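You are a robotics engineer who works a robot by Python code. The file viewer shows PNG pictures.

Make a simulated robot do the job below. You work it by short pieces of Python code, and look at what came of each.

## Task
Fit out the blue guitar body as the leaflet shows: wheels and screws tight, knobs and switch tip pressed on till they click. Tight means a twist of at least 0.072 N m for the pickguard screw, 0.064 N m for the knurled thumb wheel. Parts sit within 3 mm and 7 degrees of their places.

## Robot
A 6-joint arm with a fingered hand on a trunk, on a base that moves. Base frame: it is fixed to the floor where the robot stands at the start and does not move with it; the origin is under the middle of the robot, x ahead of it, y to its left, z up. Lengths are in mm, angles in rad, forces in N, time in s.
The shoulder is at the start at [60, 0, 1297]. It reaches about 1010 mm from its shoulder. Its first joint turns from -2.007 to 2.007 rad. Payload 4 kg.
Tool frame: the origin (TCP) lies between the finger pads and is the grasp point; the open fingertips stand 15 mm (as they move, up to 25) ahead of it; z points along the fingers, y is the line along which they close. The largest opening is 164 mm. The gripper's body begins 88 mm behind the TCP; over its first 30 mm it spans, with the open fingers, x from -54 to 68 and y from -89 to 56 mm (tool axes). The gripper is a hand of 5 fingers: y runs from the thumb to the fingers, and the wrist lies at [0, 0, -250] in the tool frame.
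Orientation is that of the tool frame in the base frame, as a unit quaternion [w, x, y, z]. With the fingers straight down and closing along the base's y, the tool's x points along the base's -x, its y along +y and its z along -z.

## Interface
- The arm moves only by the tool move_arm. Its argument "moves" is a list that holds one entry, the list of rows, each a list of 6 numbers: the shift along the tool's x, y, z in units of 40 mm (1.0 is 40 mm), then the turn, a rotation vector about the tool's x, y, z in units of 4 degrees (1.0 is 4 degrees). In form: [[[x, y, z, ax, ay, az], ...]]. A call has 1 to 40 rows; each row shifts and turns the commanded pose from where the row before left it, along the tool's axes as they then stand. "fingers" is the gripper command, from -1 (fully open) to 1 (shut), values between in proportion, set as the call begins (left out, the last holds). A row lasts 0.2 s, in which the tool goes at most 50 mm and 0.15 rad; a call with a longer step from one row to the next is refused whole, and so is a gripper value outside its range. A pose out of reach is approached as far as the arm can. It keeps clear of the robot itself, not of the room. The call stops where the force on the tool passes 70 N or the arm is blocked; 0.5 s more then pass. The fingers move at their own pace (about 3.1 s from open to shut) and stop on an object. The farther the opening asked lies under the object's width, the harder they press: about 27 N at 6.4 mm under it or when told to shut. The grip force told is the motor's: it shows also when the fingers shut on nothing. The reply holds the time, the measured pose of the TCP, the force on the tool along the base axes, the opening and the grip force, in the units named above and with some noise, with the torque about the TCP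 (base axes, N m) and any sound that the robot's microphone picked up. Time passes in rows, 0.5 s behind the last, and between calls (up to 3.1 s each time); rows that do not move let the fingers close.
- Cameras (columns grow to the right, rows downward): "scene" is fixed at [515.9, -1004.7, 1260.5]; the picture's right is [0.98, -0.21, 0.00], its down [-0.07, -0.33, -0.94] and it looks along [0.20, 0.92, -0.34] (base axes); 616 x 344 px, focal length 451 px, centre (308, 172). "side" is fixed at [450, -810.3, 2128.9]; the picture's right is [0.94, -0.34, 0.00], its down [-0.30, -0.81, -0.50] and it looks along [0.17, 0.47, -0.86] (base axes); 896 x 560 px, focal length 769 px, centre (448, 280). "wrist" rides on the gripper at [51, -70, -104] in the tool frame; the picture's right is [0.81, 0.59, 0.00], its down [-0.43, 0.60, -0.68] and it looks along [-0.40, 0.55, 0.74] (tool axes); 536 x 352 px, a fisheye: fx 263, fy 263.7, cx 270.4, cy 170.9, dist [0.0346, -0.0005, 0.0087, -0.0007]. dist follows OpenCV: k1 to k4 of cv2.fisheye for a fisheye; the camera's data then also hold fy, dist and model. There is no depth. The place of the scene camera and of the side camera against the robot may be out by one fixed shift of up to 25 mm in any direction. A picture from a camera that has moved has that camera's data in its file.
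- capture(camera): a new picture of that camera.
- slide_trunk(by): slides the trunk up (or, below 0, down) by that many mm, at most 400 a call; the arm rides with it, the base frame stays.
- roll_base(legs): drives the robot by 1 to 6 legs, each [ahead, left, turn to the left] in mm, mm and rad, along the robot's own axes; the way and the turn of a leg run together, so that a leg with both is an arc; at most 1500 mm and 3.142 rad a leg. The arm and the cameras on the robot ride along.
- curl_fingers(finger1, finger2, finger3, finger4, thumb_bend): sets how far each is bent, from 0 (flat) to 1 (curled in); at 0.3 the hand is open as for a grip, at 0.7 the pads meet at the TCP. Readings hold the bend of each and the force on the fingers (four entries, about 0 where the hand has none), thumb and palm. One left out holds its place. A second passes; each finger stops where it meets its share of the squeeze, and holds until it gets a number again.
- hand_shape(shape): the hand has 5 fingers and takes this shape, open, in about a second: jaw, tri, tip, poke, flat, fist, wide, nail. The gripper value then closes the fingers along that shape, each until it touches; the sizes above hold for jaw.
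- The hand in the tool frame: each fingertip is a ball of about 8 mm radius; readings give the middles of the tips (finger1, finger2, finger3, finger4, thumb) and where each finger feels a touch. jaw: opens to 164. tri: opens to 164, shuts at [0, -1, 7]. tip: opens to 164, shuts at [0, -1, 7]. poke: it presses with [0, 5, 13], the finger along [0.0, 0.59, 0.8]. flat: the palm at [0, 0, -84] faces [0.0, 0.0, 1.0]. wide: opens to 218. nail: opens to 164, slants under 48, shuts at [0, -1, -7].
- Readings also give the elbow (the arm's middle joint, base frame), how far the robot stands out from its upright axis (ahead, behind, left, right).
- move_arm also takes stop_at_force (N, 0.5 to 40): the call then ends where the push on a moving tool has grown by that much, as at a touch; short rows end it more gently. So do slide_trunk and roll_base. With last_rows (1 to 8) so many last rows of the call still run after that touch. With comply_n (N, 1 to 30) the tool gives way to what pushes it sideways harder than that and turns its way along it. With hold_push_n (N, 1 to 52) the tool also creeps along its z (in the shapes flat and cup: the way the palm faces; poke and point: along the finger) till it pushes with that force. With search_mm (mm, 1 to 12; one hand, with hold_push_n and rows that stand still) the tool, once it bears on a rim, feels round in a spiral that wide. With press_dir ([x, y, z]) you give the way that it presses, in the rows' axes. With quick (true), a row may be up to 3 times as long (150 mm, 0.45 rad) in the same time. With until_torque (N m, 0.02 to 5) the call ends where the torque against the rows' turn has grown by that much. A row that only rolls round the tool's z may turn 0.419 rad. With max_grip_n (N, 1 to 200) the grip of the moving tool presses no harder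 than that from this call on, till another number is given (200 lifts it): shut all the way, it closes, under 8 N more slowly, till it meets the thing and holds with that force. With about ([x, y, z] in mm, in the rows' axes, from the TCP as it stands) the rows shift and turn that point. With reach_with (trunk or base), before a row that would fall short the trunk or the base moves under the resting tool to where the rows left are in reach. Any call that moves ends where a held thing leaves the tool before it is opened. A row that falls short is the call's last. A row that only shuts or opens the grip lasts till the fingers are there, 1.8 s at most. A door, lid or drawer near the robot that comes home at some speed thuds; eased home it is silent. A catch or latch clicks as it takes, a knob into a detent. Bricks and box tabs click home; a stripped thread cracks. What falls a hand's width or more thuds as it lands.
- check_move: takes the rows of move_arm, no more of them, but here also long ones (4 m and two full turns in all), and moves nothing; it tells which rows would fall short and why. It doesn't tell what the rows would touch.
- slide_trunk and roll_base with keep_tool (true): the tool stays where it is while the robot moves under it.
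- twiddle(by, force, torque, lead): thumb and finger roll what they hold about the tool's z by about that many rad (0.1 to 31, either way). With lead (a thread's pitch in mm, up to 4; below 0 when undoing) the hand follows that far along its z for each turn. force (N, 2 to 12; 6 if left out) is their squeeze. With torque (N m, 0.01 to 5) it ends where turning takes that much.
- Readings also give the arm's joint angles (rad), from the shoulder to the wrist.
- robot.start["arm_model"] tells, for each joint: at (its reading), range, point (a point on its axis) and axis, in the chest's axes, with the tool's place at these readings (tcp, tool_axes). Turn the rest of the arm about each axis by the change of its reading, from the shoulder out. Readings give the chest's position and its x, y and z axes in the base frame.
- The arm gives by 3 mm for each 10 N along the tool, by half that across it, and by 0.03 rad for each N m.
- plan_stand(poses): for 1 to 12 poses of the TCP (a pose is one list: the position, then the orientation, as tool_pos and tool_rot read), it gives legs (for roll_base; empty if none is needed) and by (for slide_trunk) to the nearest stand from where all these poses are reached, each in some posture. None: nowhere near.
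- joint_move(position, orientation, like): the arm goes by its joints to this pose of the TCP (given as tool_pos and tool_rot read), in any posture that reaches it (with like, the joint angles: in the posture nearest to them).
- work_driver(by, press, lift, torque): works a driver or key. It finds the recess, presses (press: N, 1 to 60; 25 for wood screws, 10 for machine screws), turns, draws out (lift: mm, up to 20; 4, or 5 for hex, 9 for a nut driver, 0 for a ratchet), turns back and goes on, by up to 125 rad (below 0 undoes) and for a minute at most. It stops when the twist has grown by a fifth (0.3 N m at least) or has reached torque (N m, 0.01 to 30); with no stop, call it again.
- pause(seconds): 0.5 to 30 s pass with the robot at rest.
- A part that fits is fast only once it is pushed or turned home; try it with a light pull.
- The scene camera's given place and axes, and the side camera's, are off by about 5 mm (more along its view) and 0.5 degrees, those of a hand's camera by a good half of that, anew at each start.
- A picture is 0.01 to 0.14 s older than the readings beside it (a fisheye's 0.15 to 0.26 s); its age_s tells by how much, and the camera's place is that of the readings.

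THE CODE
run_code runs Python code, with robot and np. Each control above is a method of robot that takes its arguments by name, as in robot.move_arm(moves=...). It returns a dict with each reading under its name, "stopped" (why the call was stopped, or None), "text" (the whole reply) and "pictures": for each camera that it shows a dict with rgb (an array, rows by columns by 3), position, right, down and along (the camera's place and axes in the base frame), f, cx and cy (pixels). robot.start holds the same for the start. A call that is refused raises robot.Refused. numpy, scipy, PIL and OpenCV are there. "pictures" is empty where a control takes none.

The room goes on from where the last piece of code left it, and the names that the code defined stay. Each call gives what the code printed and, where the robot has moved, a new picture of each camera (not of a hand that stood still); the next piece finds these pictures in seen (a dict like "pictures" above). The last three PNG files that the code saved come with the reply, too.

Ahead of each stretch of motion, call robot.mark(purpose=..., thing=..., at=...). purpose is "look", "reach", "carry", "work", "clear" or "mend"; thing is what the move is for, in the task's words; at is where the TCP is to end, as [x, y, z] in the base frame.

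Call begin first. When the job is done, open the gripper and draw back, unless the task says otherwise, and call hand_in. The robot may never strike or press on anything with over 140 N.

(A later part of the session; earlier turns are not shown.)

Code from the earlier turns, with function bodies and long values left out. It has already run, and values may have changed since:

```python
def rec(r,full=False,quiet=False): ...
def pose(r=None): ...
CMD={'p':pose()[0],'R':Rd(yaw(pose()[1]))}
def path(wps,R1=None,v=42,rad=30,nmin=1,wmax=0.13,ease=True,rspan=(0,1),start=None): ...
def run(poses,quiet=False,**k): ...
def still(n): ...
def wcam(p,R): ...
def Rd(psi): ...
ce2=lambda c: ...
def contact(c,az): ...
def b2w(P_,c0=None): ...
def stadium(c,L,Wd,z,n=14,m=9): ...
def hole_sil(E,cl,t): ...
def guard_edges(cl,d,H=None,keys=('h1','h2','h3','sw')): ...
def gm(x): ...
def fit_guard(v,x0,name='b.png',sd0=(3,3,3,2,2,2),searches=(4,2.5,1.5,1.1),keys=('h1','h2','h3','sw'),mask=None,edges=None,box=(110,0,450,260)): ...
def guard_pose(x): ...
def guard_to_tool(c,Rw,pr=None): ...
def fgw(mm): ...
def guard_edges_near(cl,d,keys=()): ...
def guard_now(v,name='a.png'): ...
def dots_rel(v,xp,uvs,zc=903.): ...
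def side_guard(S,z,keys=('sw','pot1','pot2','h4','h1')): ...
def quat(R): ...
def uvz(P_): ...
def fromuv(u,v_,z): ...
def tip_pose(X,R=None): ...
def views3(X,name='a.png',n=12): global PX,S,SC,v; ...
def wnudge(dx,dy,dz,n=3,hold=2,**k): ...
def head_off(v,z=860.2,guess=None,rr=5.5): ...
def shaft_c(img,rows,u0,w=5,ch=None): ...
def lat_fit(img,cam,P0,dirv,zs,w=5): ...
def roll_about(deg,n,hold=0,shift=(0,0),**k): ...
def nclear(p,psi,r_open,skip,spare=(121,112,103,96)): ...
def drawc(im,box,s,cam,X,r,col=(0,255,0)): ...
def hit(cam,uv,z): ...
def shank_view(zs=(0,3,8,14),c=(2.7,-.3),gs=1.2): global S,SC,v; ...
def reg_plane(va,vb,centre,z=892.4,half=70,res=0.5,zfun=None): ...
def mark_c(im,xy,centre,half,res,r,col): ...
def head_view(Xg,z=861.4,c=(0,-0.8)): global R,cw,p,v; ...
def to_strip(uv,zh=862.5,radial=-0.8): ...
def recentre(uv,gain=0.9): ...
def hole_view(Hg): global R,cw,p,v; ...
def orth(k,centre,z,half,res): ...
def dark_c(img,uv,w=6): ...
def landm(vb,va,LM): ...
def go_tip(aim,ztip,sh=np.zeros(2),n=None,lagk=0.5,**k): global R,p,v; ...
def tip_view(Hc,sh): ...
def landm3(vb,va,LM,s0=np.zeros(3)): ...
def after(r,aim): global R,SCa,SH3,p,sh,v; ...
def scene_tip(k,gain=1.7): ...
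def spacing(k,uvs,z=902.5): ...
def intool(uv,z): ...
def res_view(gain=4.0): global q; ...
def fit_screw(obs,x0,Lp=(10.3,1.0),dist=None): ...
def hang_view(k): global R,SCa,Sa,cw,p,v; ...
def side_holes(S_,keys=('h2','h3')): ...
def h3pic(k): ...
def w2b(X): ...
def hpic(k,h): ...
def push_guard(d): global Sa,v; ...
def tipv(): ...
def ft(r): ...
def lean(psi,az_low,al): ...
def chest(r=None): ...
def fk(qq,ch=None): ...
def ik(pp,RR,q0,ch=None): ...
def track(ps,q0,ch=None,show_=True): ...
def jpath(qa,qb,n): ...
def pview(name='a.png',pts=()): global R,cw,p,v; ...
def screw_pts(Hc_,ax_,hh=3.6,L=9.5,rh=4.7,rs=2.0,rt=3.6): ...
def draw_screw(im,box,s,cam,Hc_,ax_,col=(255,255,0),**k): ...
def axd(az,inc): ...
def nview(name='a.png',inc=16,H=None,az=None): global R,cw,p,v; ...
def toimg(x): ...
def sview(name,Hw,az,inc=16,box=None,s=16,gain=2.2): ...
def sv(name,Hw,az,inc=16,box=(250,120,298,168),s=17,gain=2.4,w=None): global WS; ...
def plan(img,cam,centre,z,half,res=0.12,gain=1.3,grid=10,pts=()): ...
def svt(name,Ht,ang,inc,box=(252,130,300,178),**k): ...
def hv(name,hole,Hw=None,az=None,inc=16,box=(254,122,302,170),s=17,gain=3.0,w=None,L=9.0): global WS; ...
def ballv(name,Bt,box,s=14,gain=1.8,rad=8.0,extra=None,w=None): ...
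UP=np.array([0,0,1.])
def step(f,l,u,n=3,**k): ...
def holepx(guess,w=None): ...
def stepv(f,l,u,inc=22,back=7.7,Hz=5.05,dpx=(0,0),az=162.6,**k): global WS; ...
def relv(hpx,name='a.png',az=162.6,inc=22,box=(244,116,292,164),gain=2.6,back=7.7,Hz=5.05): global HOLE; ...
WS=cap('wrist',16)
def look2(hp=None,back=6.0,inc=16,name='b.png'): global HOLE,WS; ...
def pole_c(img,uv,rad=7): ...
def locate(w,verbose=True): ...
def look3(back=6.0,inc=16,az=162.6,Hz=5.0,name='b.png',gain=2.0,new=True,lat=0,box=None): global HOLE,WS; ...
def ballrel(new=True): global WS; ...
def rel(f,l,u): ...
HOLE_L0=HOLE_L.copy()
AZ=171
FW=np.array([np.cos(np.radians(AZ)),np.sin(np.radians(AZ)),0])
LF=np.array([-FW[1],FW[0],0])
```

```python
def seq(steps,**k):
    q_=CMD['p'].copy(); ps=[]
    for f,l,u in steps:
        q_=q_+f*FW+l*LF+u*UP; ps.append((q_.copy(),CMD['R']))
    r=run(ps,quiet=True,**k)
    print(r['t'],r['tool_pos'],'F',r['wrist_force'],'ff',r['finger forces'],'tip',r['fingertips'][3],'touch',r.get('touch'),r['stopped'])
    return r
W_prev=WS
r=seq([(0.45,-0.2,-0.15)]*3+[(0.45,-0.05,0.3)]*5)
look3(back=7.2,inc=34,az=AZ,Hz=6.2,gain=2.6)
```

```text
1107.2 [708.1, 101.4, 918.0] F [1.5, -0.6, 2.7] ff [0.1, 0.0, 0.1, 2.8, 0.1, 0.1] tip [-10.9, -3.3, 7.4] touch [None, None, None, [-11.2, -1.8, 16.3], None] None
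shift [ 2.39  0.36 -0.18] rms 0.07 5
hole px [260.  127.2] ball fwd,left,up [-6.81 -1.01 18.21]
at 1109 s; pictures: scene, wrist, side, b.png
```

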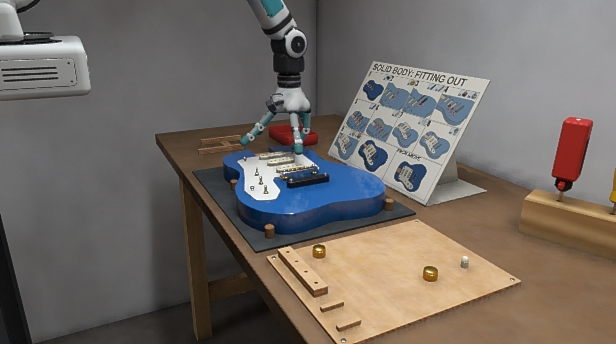

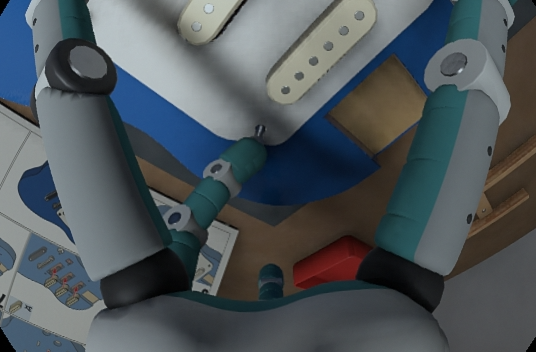

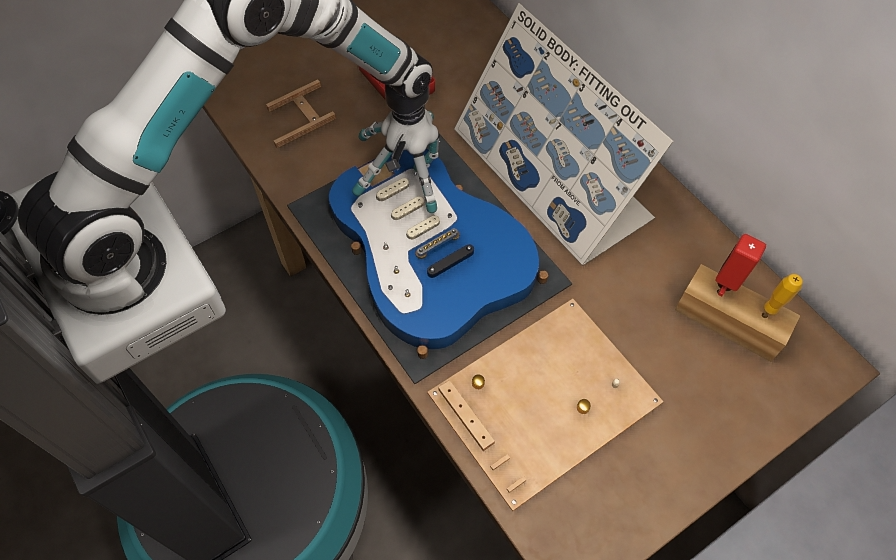

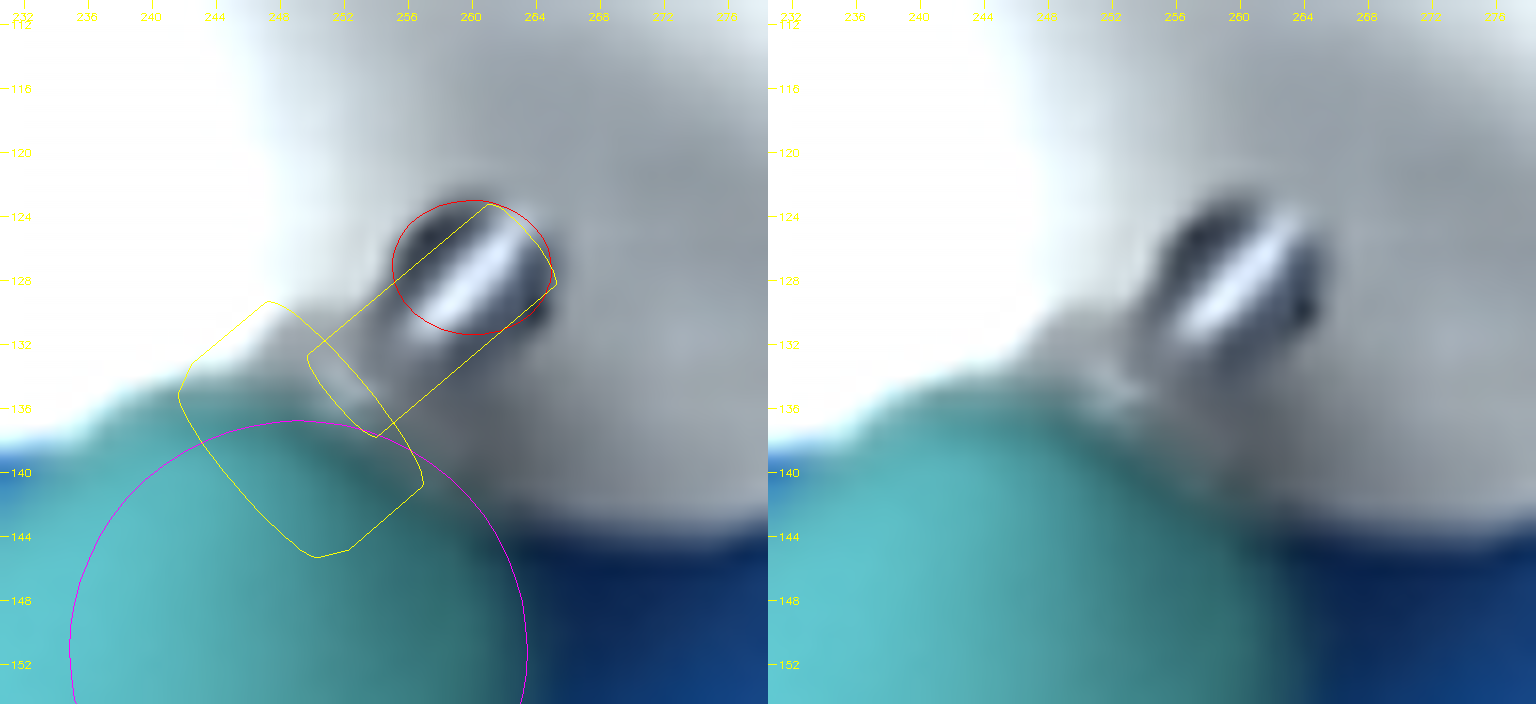

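```python
look3(back=5.5,inc=48,az=AZ,Hz=6.5,gain=2.2,name='a.png')
look3(back=6.0,inc=40,az=AZ+12,Hz=6.0,gain=2.2,new=False,name='b.png')
r=rec(robot.pause(seconds=0.5),quiet=True); print(r['mean force'],r['finger forces'],r.get('touch'),r['fingertips'][3])
```

```text
shift [ 2.18  0.27 -0.39] rms 0.11 5
hole px [259.8 127.7] ball fwd,left,up [-6.62 -0.89 18.  ]
shift [ 2.18  0.27 -0.39] rms 0.11 5
hole px [259.8 127.7] ball fwd,left,up [-6.62 -0.89 18.  ]
[0.05, -0.49, 0.4] [0.0, 0.0, 0.1, 0.4, 0.0, 0.0] [None, None, None, [-7.6, -4.8, 14.3], None] [-10.8, -4.8, 7.4]
at 1110 s; pictures: scene, wrist, side, a.png, b.png
```

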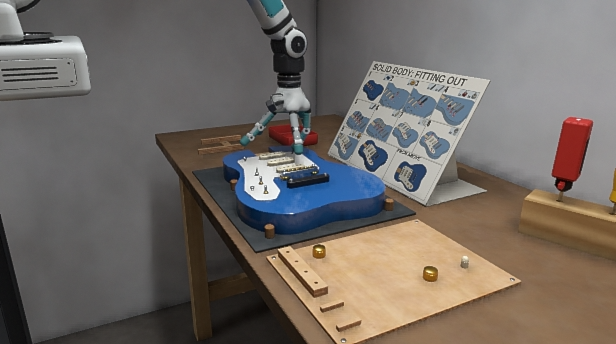

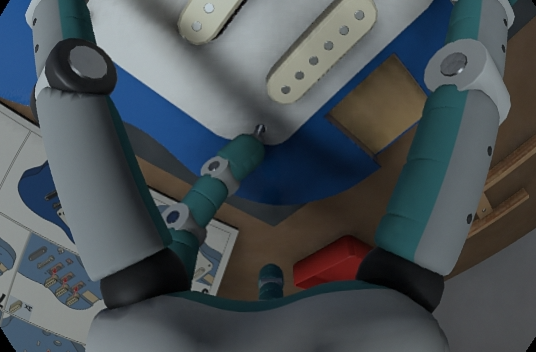

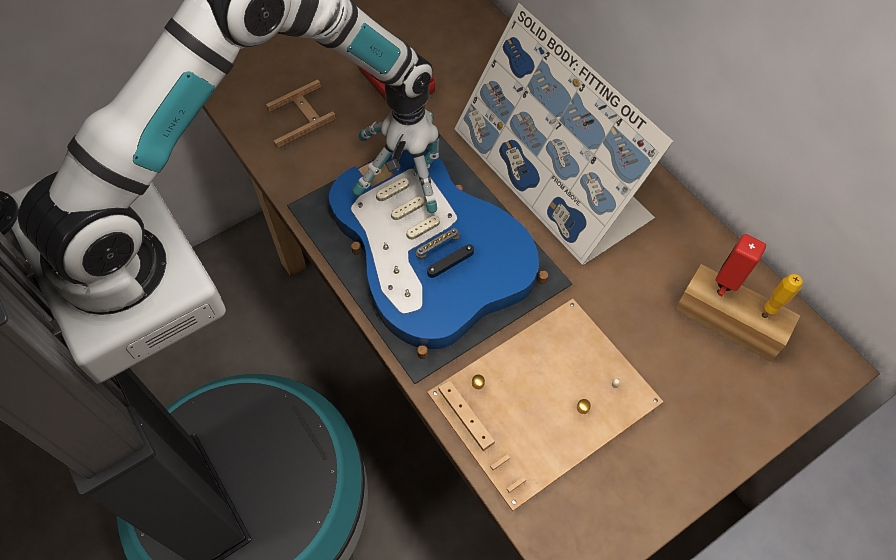

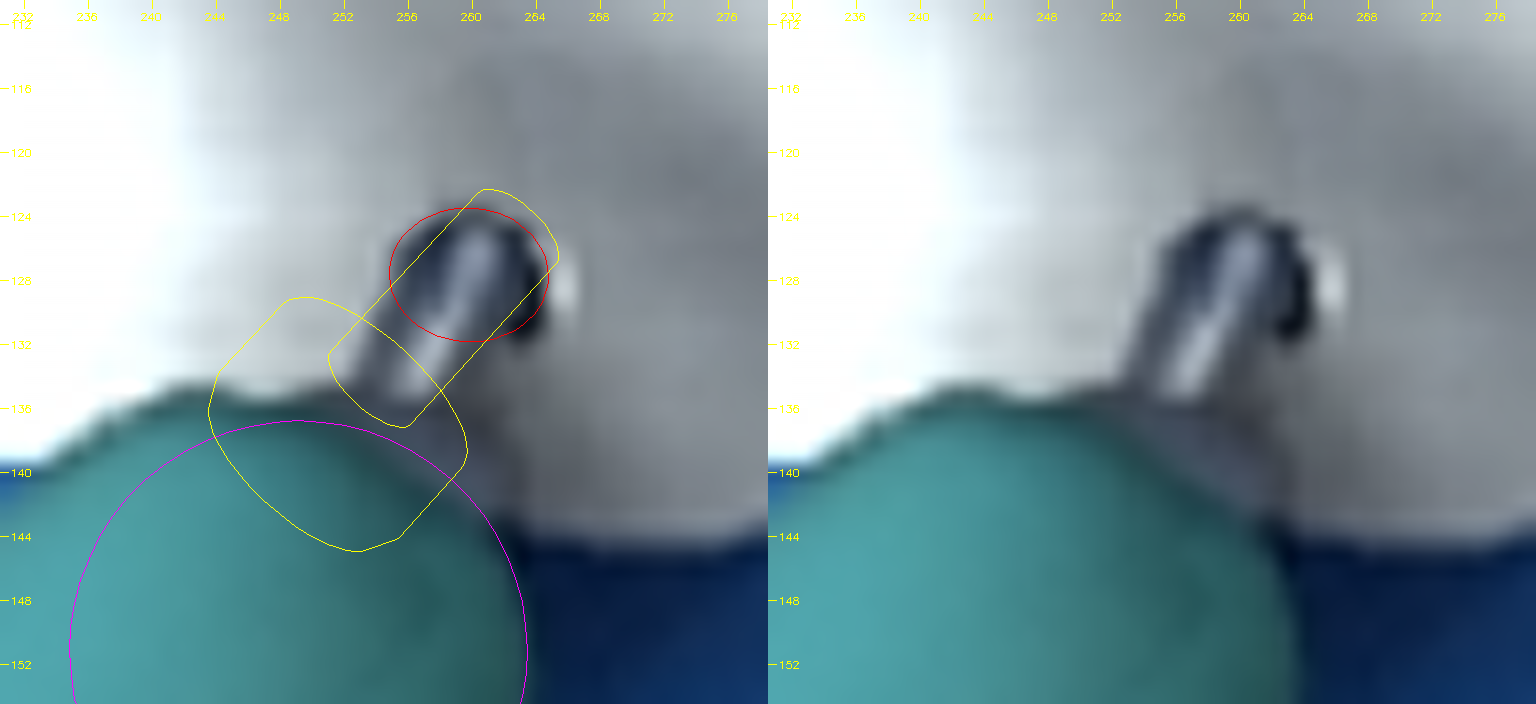

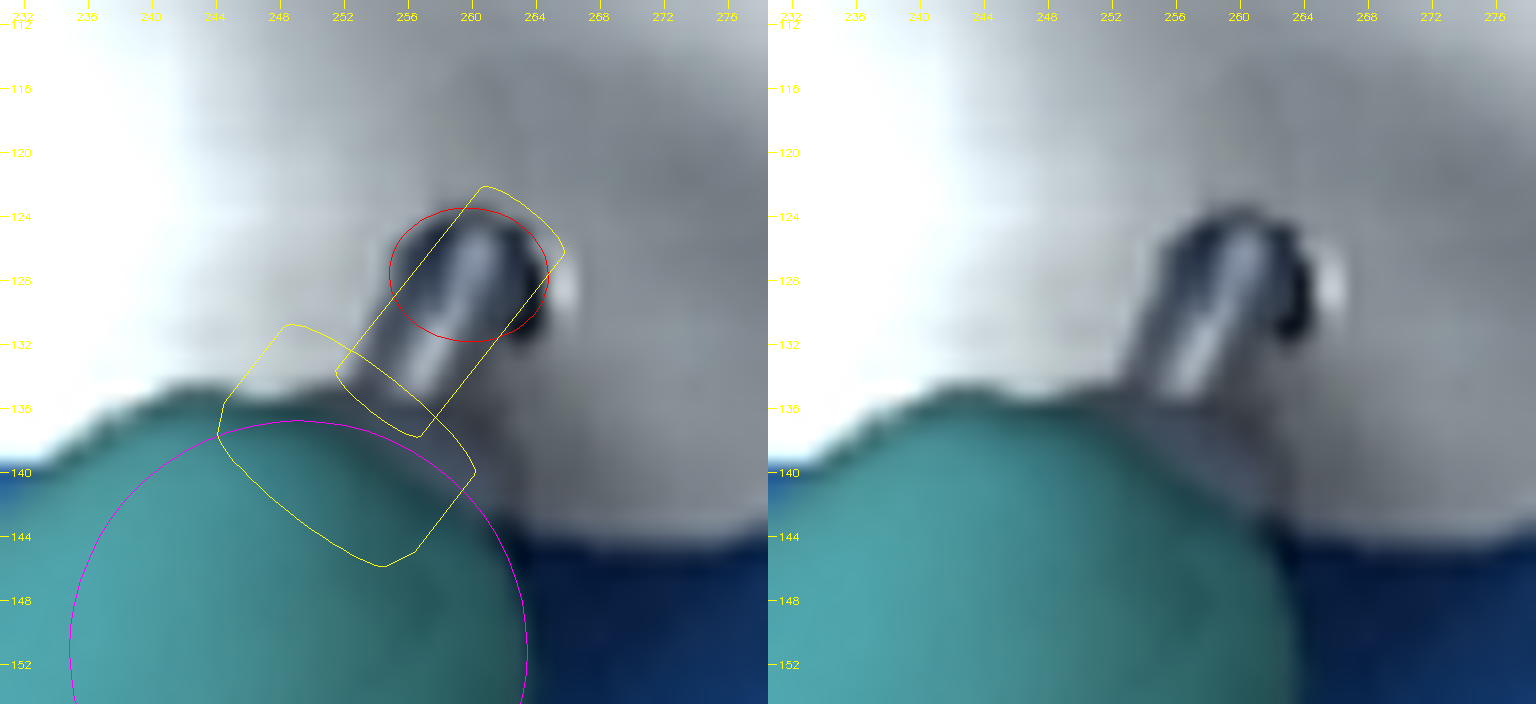

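```python
AZ=196
FW=np.array([np.cos(np.radians(AZ)),np.sin(np.radians(AZ)),0]); LF=np.array([-FW[1],FW[0],0])
W_prev=WS
r=seq([(0.5,0,0.18)]*5)
look3(back=3.5,inc=65,az=AZ,Hz=7.2,gain=2.2,name='a.png')
```

```text
1111.8 [705.3, 101.1, 920.1] F [-0.3, 0.4, -1.0] ff [0.1, 0.1, 0.0, 0.0, 0.0, 0.0] tip [-11.9, -3.6, 6.9] touch None None
shift [ 2.65  0.7  -0.96] rms 0.19 5
hole px [256.7 128.1] ball fwd,left,up [-4.17  1.22 19.53]
at 1112 s; pictures: scene, wrist, side, a.png
```

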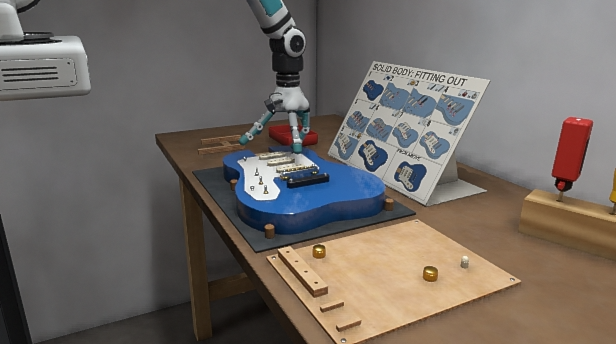

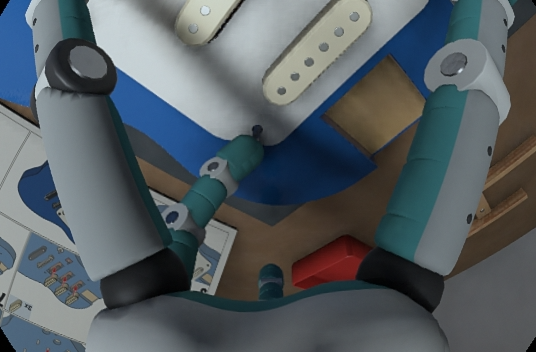

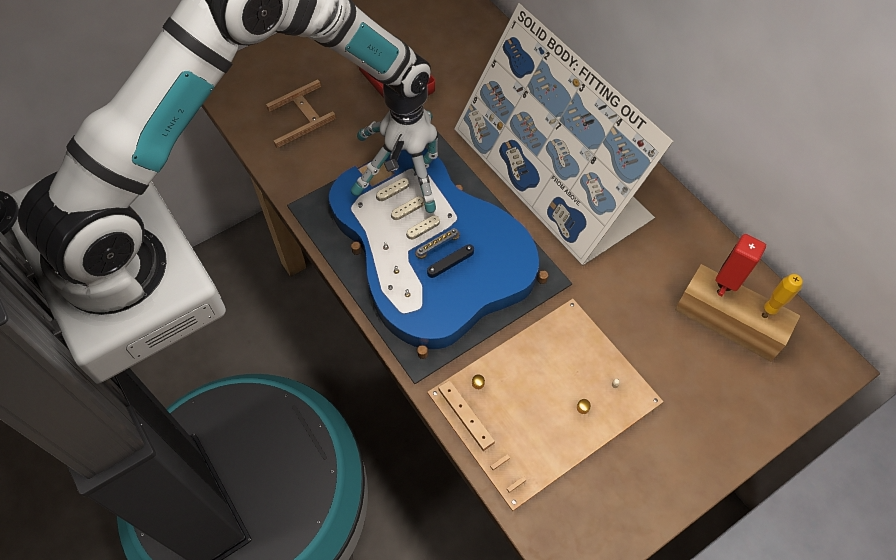

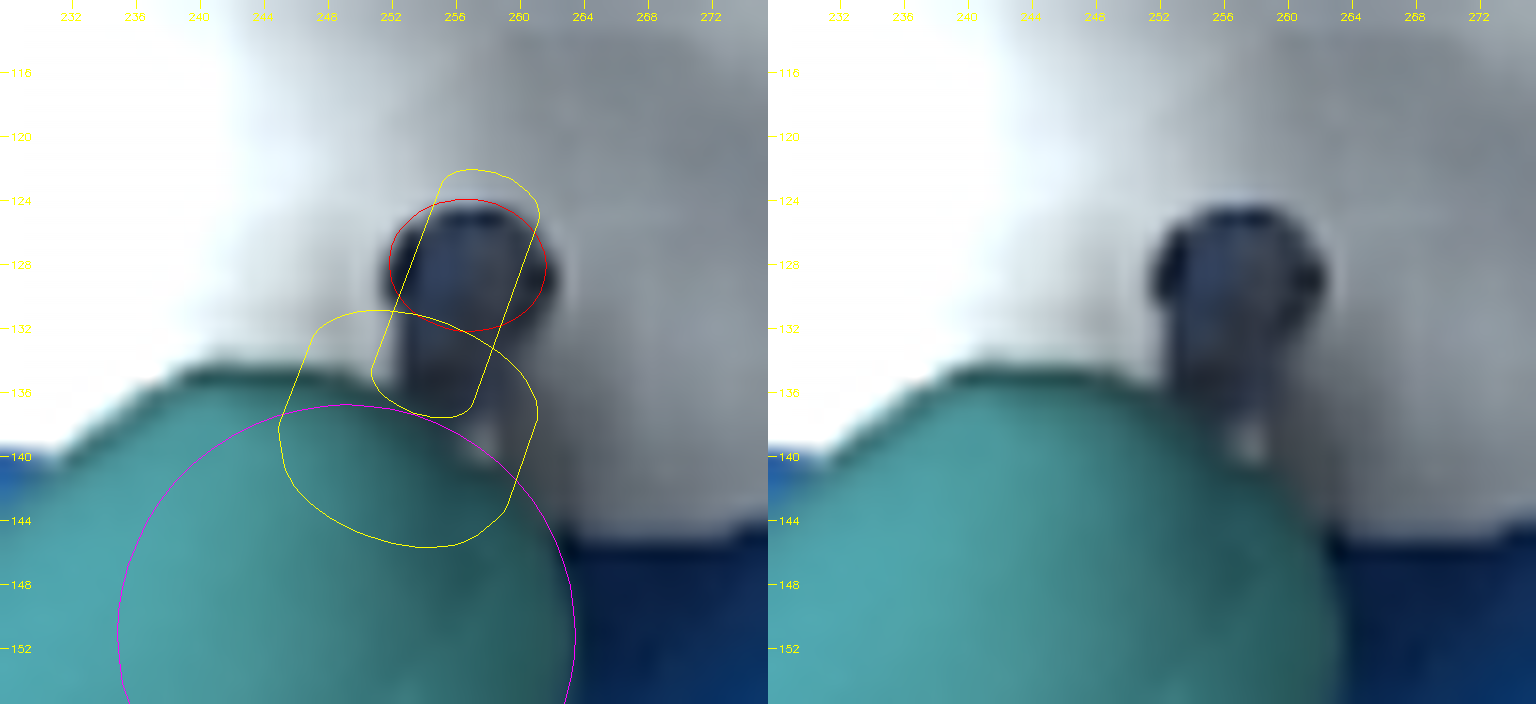

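```python
robot.mark(purpose='mend',thing='pickguard screw',at=[722.0,96.0,924.0])
p0=CMD['p'].copy()
r=run(path([p0+[0,0,4],p0+[16,-5,5]],v=6,rad=2),quiet=True)
look3(back=8.3,inc=24,az=230,gain=2.0,name='a.png')
```

```text
shift [ 1.77  0.2  -1.13] rms 0.23 5
hole px [280.9 117.3] ball fwd,left,up [-16.81  10.16  24.76]
at 1113 s; pictures: scene, wrist, side, a.png
```

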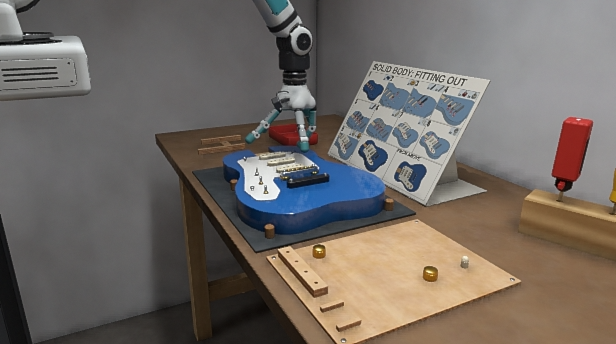

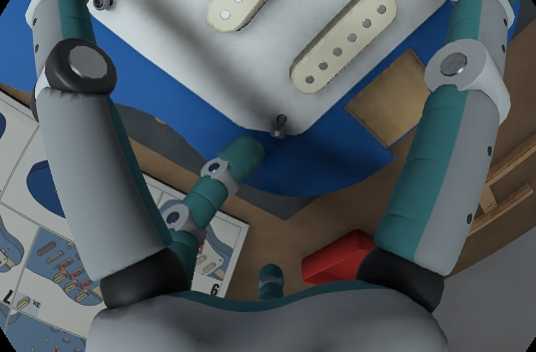

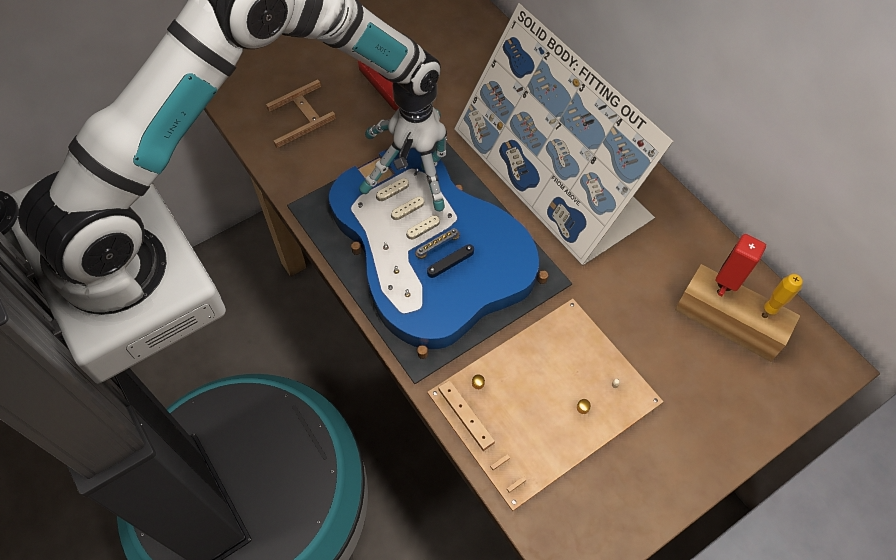

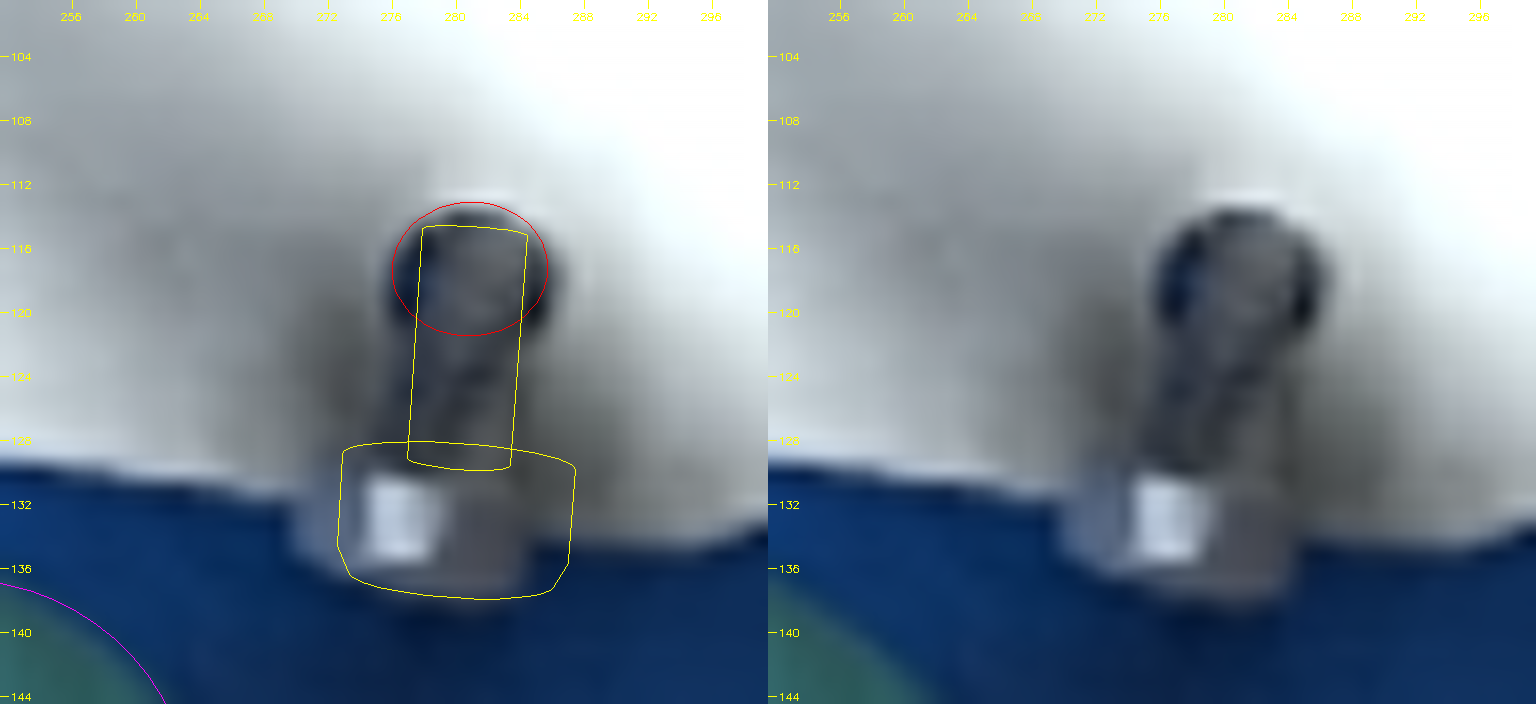

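```python
pt,R=locate(WS); 
HOLE_L=hit(wcam(pt,R),(281.2,117.8),892.4); print(HOLE_L-HOLE_L0)
look3(back=8.6,inc=24,az=219,gain=2.0,name='b.png',new=False)
r=rec(robot.curl_fingers(finger3=0.64,finger4=0.0),quiet=True); ft(r)
AZ=219
FW=np.array([np.cos(np.radians(AZ)),np.sin(np.radians(AZ)),0]); LF=np.array([-FW[1],FW[0],0])
RP=Rd(AZ-234)
p,_=pose()
tgt=HOLE_L+4.2*FW+(p-pt); tgt[2]=p[2]+1
d=tgt-p
r=run(path([CMD['p']+d],R1=RP,v=2,nmin=12),quiet=True,max_grip_n=4); ft(r)
r=rec(robot.pause(seconds=1.5),quiet=True); ft(r)
```

```text
shift [ 1.77  0.2  -1.13] rms 0.23 5
[-1.39  1.31  0.  ]
shift [ 1.77  0.2  -1.13] rms 0.23 5
hole px [281.2 117.8] ball fwd,left,up [-16.68  10.54  24.76]
1114.7 [0.0, 0.09, 0.24, 0.57, 0.0] [(125.9, -18.2), (116.0, -10.5), (97.3, 1.1), (30.6, 11.9), (118.2, -13.2)] [[120.2, -37.3, -18.2], [67.7, 94.2, -10.5], [-57.3, 78.6, 1.1], [-29.1, -9.4, 11.9], [-0.2, -118.2, -13.2]] [0.0, 0.0, 0.0, 0.1, 0.0, 0.1]
1117.6 [0.0, 0.07, 0.41, 0.4, 0.0] [(115.9, -10.0), (116.0, -10.5), (66.1, 8.4), (65.1, 14.7), (118.2, -13.2)] [[110.3, -35.5, -10.0], [67.7, 94.2, -10.5], [-38.4, 53.8, 8.4], [-61.9, -20.1, 14.7], [-0.2, -118.2, -13.2]] [0.0, 0.0, 0.0, 0.1, 0.0, 0.0]
1119.1 [0.0, 0.07, 0.42, 0.33, 0.0] [(115.9, -10.0), (116.0, -10.5), (65.8, 8.1), (81.3, 10.6), (118.2, -13.2)] [[110.3, -35.5, -10.0], [67.7, 94.2, -10.5], [-38.7, 53.2, 8.1], [-77.4, -24.8, 10.6], [-0.2, -118.2, -13.2]] [0.1, 0.0, 0.0, 0.0, 0.0, 0.1]
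at 1119 s; pictures: scene, wrist, side, b.png
```

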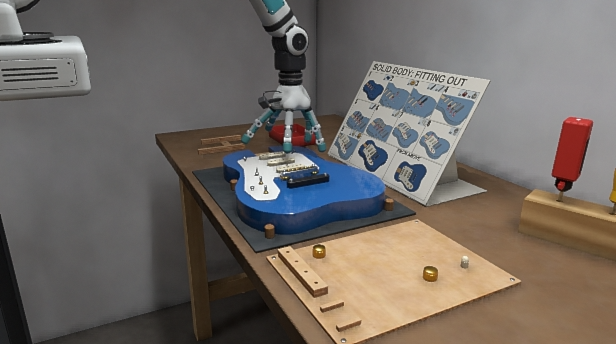

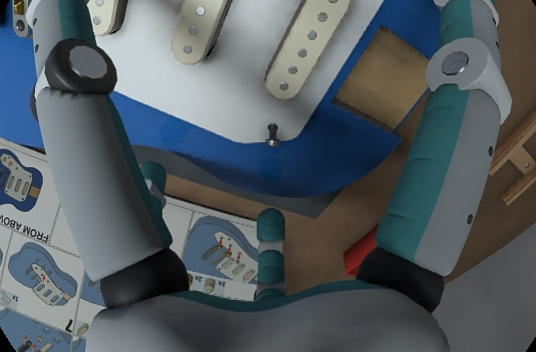

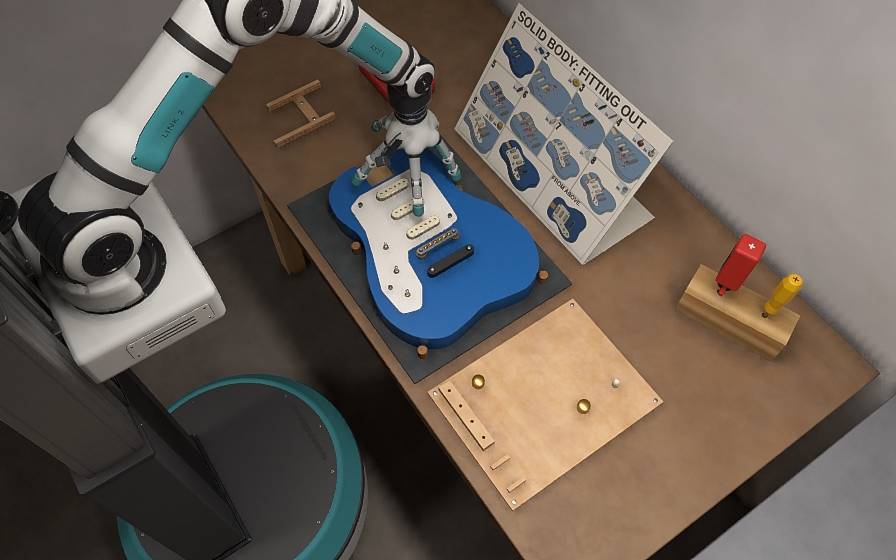

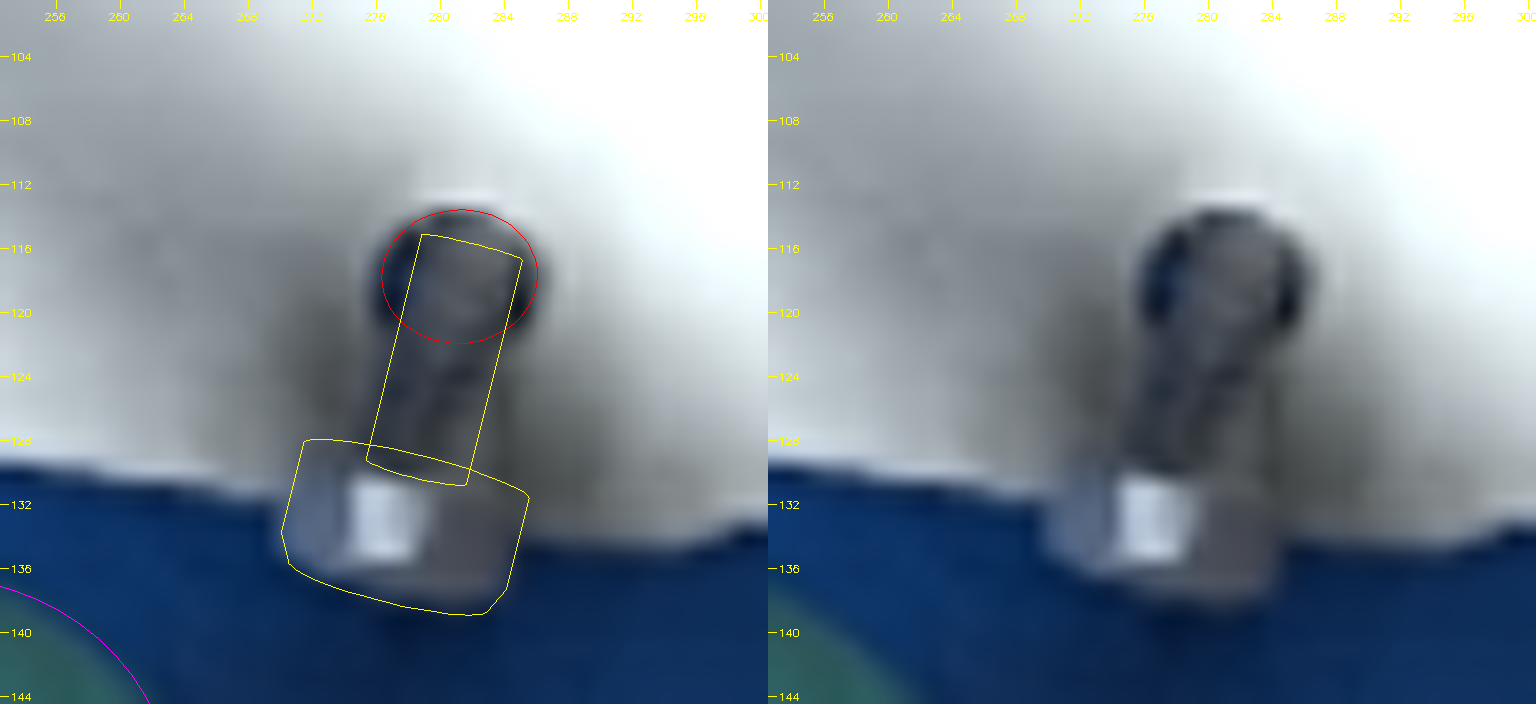

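```python
r=run(still(1),quiet=True,max_grip_n=12); ft(r)
r=rec(robot.curl_fingers(finger3=0.64,finger4=0.0),quiet=True); ft(r)
r=rec(robot.pause(seconds=1.5),quiet=True); ft(r)
```

```text
1119.8 [0.0, 0.07, 0.45, 0.28, 0.0] [(115.9, -10.0), (116.0, -10.5), (58.2, 9.6), (93.0, 6.0), (118.2, -13.2)] [[110.3, -35.5, -10.0], [67.7, 94.2, -10.5], [-33.7, 47.5, 9.6], [-88.8, -27.7, 6.0], [-0.2, -118.2, -13.2]] [0.1, 0.0, 0.0, 0.1, 0.0, 0.0]
1121.1 [0.0, 0.07, 0.54, 0.14, 0.0] [(115.9, -10.0), (116.0, -10.5), (39.1, 9.4), (109.5, -4.0), (118.2, -13.2)] [[110.3, -35.5, -10.0], [67.7, 94.2, -10.5], [-23.0, 31.6, 9.4], [-104.1, -33.9, -4.0], [-0.2, -118.2, -13.2]] [0.0, 0.0, 0.0, 0.0, 0.0, 0.0]
1122.6 [0.0, 0.07, 0.64, 0.01, 0.0] [(115.9, -10.0), (116.0, -10.5), (21.0, 7.3), (116.4, -11.0), (118.2, -13.2)] [[110.3, -35.5, -10.0], [67.7, 94.2, -10.5], [-12.6, 16.8, 7.3], [-110.7, -35.9, -11.0], [-0.2, -118.2, -13.2]] [0.2, 0.0, 0.0, 0.1, 0.1, 0.0]
at 1123 s; pictures: scene, wrist, side
```

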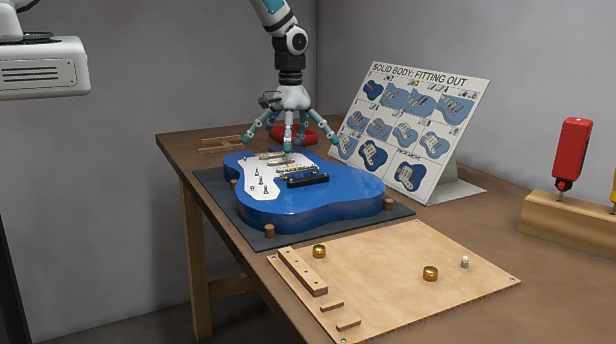

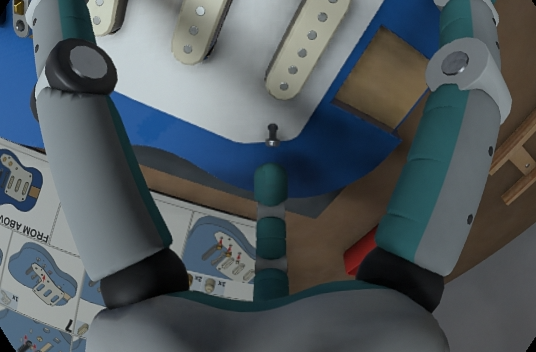

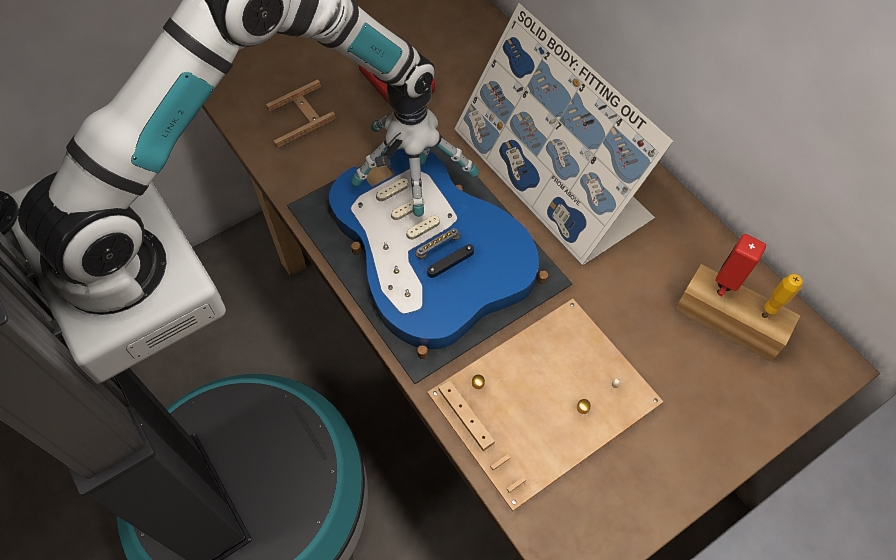

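```python
BT=np.array([-12.4,17.0,7.3])
look3(back=8.6,inc=24,az=219,gain=2.0,name='b.png',box=(248,116,296,176))
```

```text
shift [ 3.36 -0.22 -0.14] rms 0.07 5
hole px [272.7 126.8] ball fwd,left,up [-17.36   1.19  24.79]
at 1123 s; pictures: b.png
```

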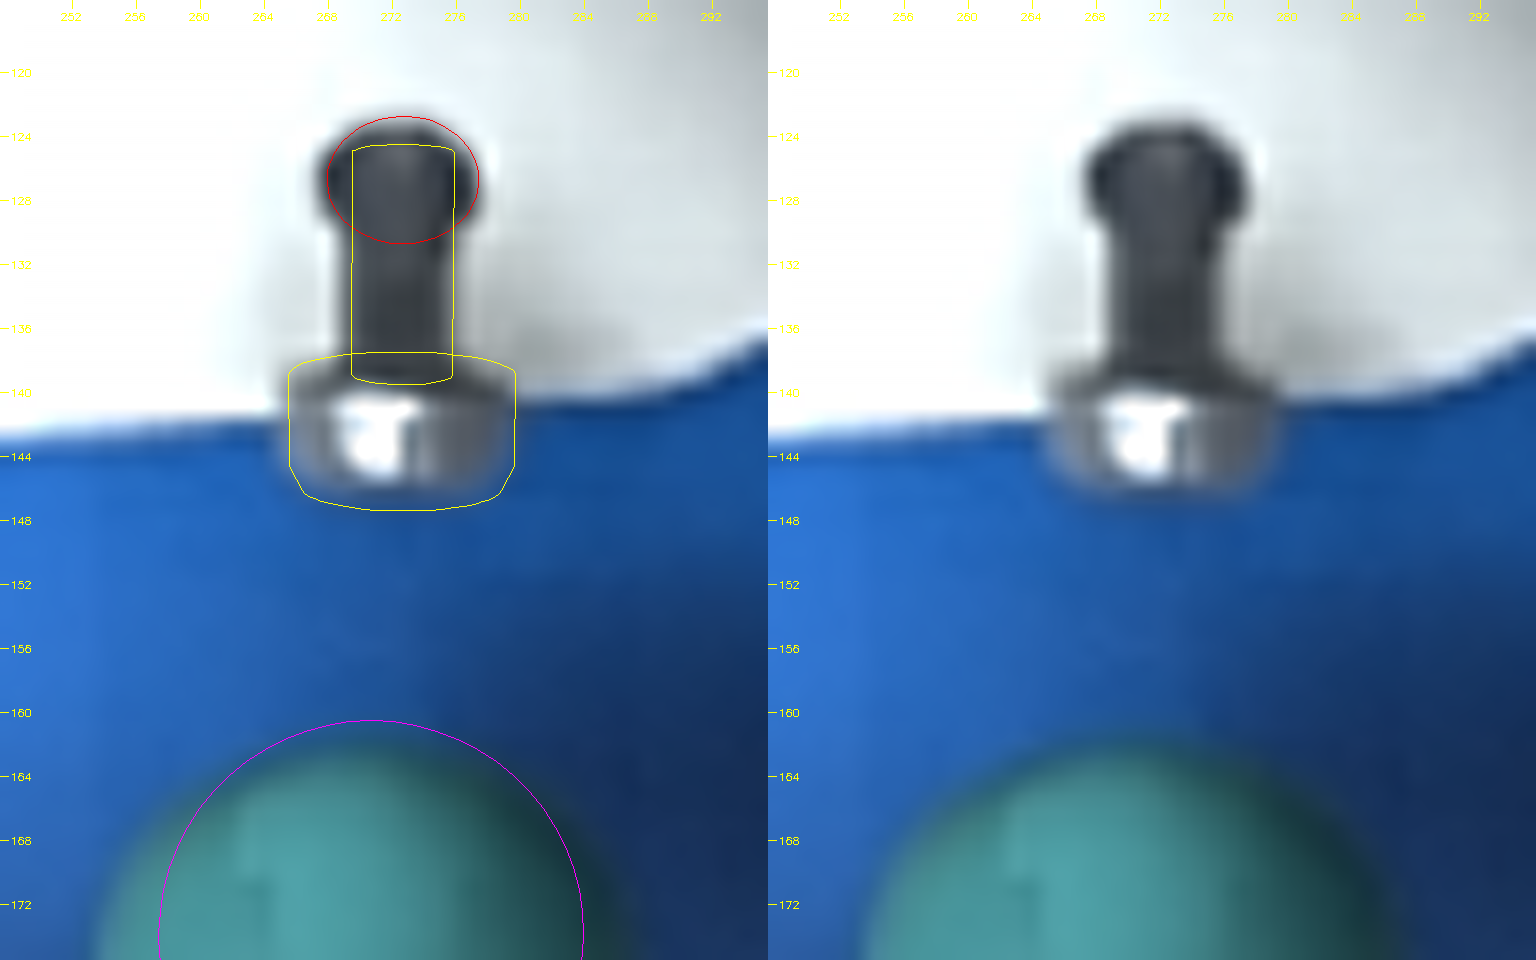

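```python
robot.mark(purpose='work',thing='pickguard screw',at=[712.0,95.0,918.0])
r=step(0.5,-1.1,-9.3,n=4,max_grip_n=4)
print(r['fingertips'][2])
look3(back=8.6,inc=24,az=219,gain=2.0,name='b.png',box=(248,126,296,180))
```

```text
1123.6 [710.8, 96.9, 915.7] F [-0.7, -0.4, 0.7] ff [0.0, 0.1, 0.0, 0.0, 0.0, 0.0] tip [-110.7, -35.9, -11.0] touch None None
[-12.6, 16.8, 7.3]
shift [ 2.03 -0.99  0.96] rms 0.17 5
hole px [270.7 133.3] ball fwd,left,up [-17.71  -0.09  16.96]
at 1124 s; pictures: scene, wrist, side, b.png
```

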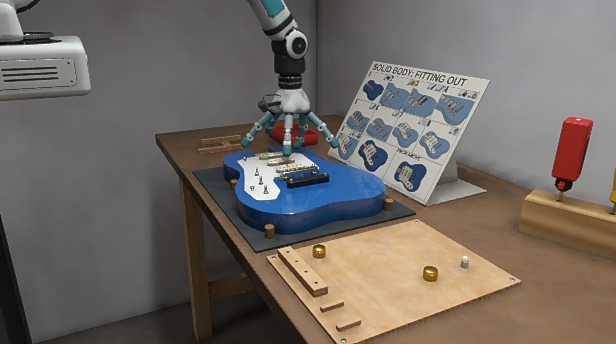

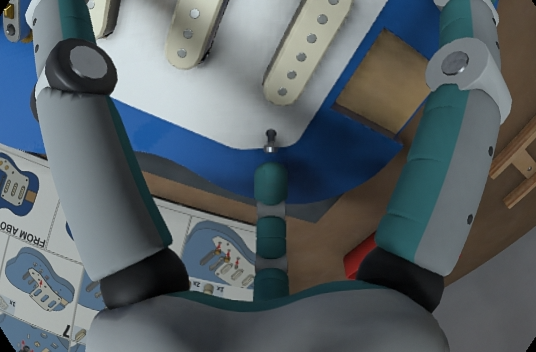

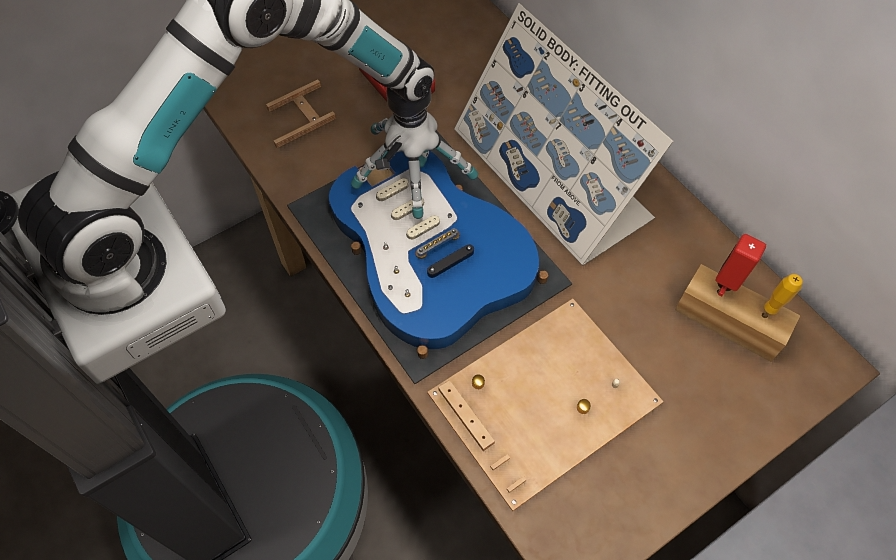

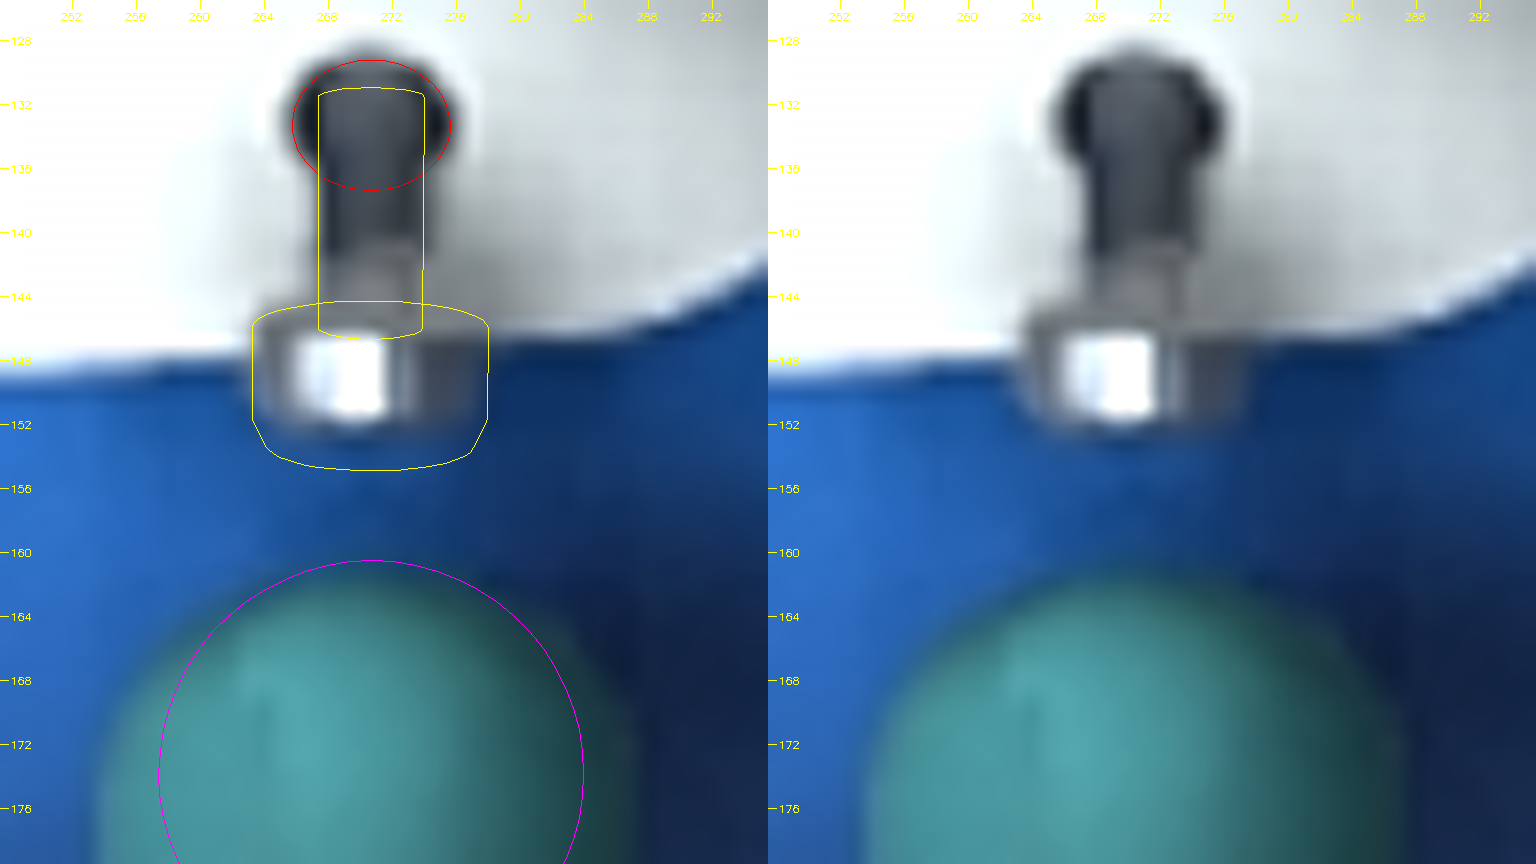

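```python
r=step(0.8,0,-1.4,n=3)
print(r['fingertips'][2])
look3(back=8.3,inc=24,az=219,gain=2.0,name='b.png',box=(248,126,296,180))
```

```text
1124.3 [710.3, 96.4, 915.7] F [-0.8, -0.2, 0.3] ff [0.1, 0.0, 0.1, 0.0, 0.0, 0.0] tip [-110.7, -35.9, -11.0] touch None None
[-12.6, 16.8, 7.3]
shift [ 1.74 -0.97 -0.17] rms 0.09 5
hole px [270.4 135.6] ball fwd,left,up [-16.8   -0.22  15.85]
at 1124 s; pictures: scene, wrist, side, b.png
```

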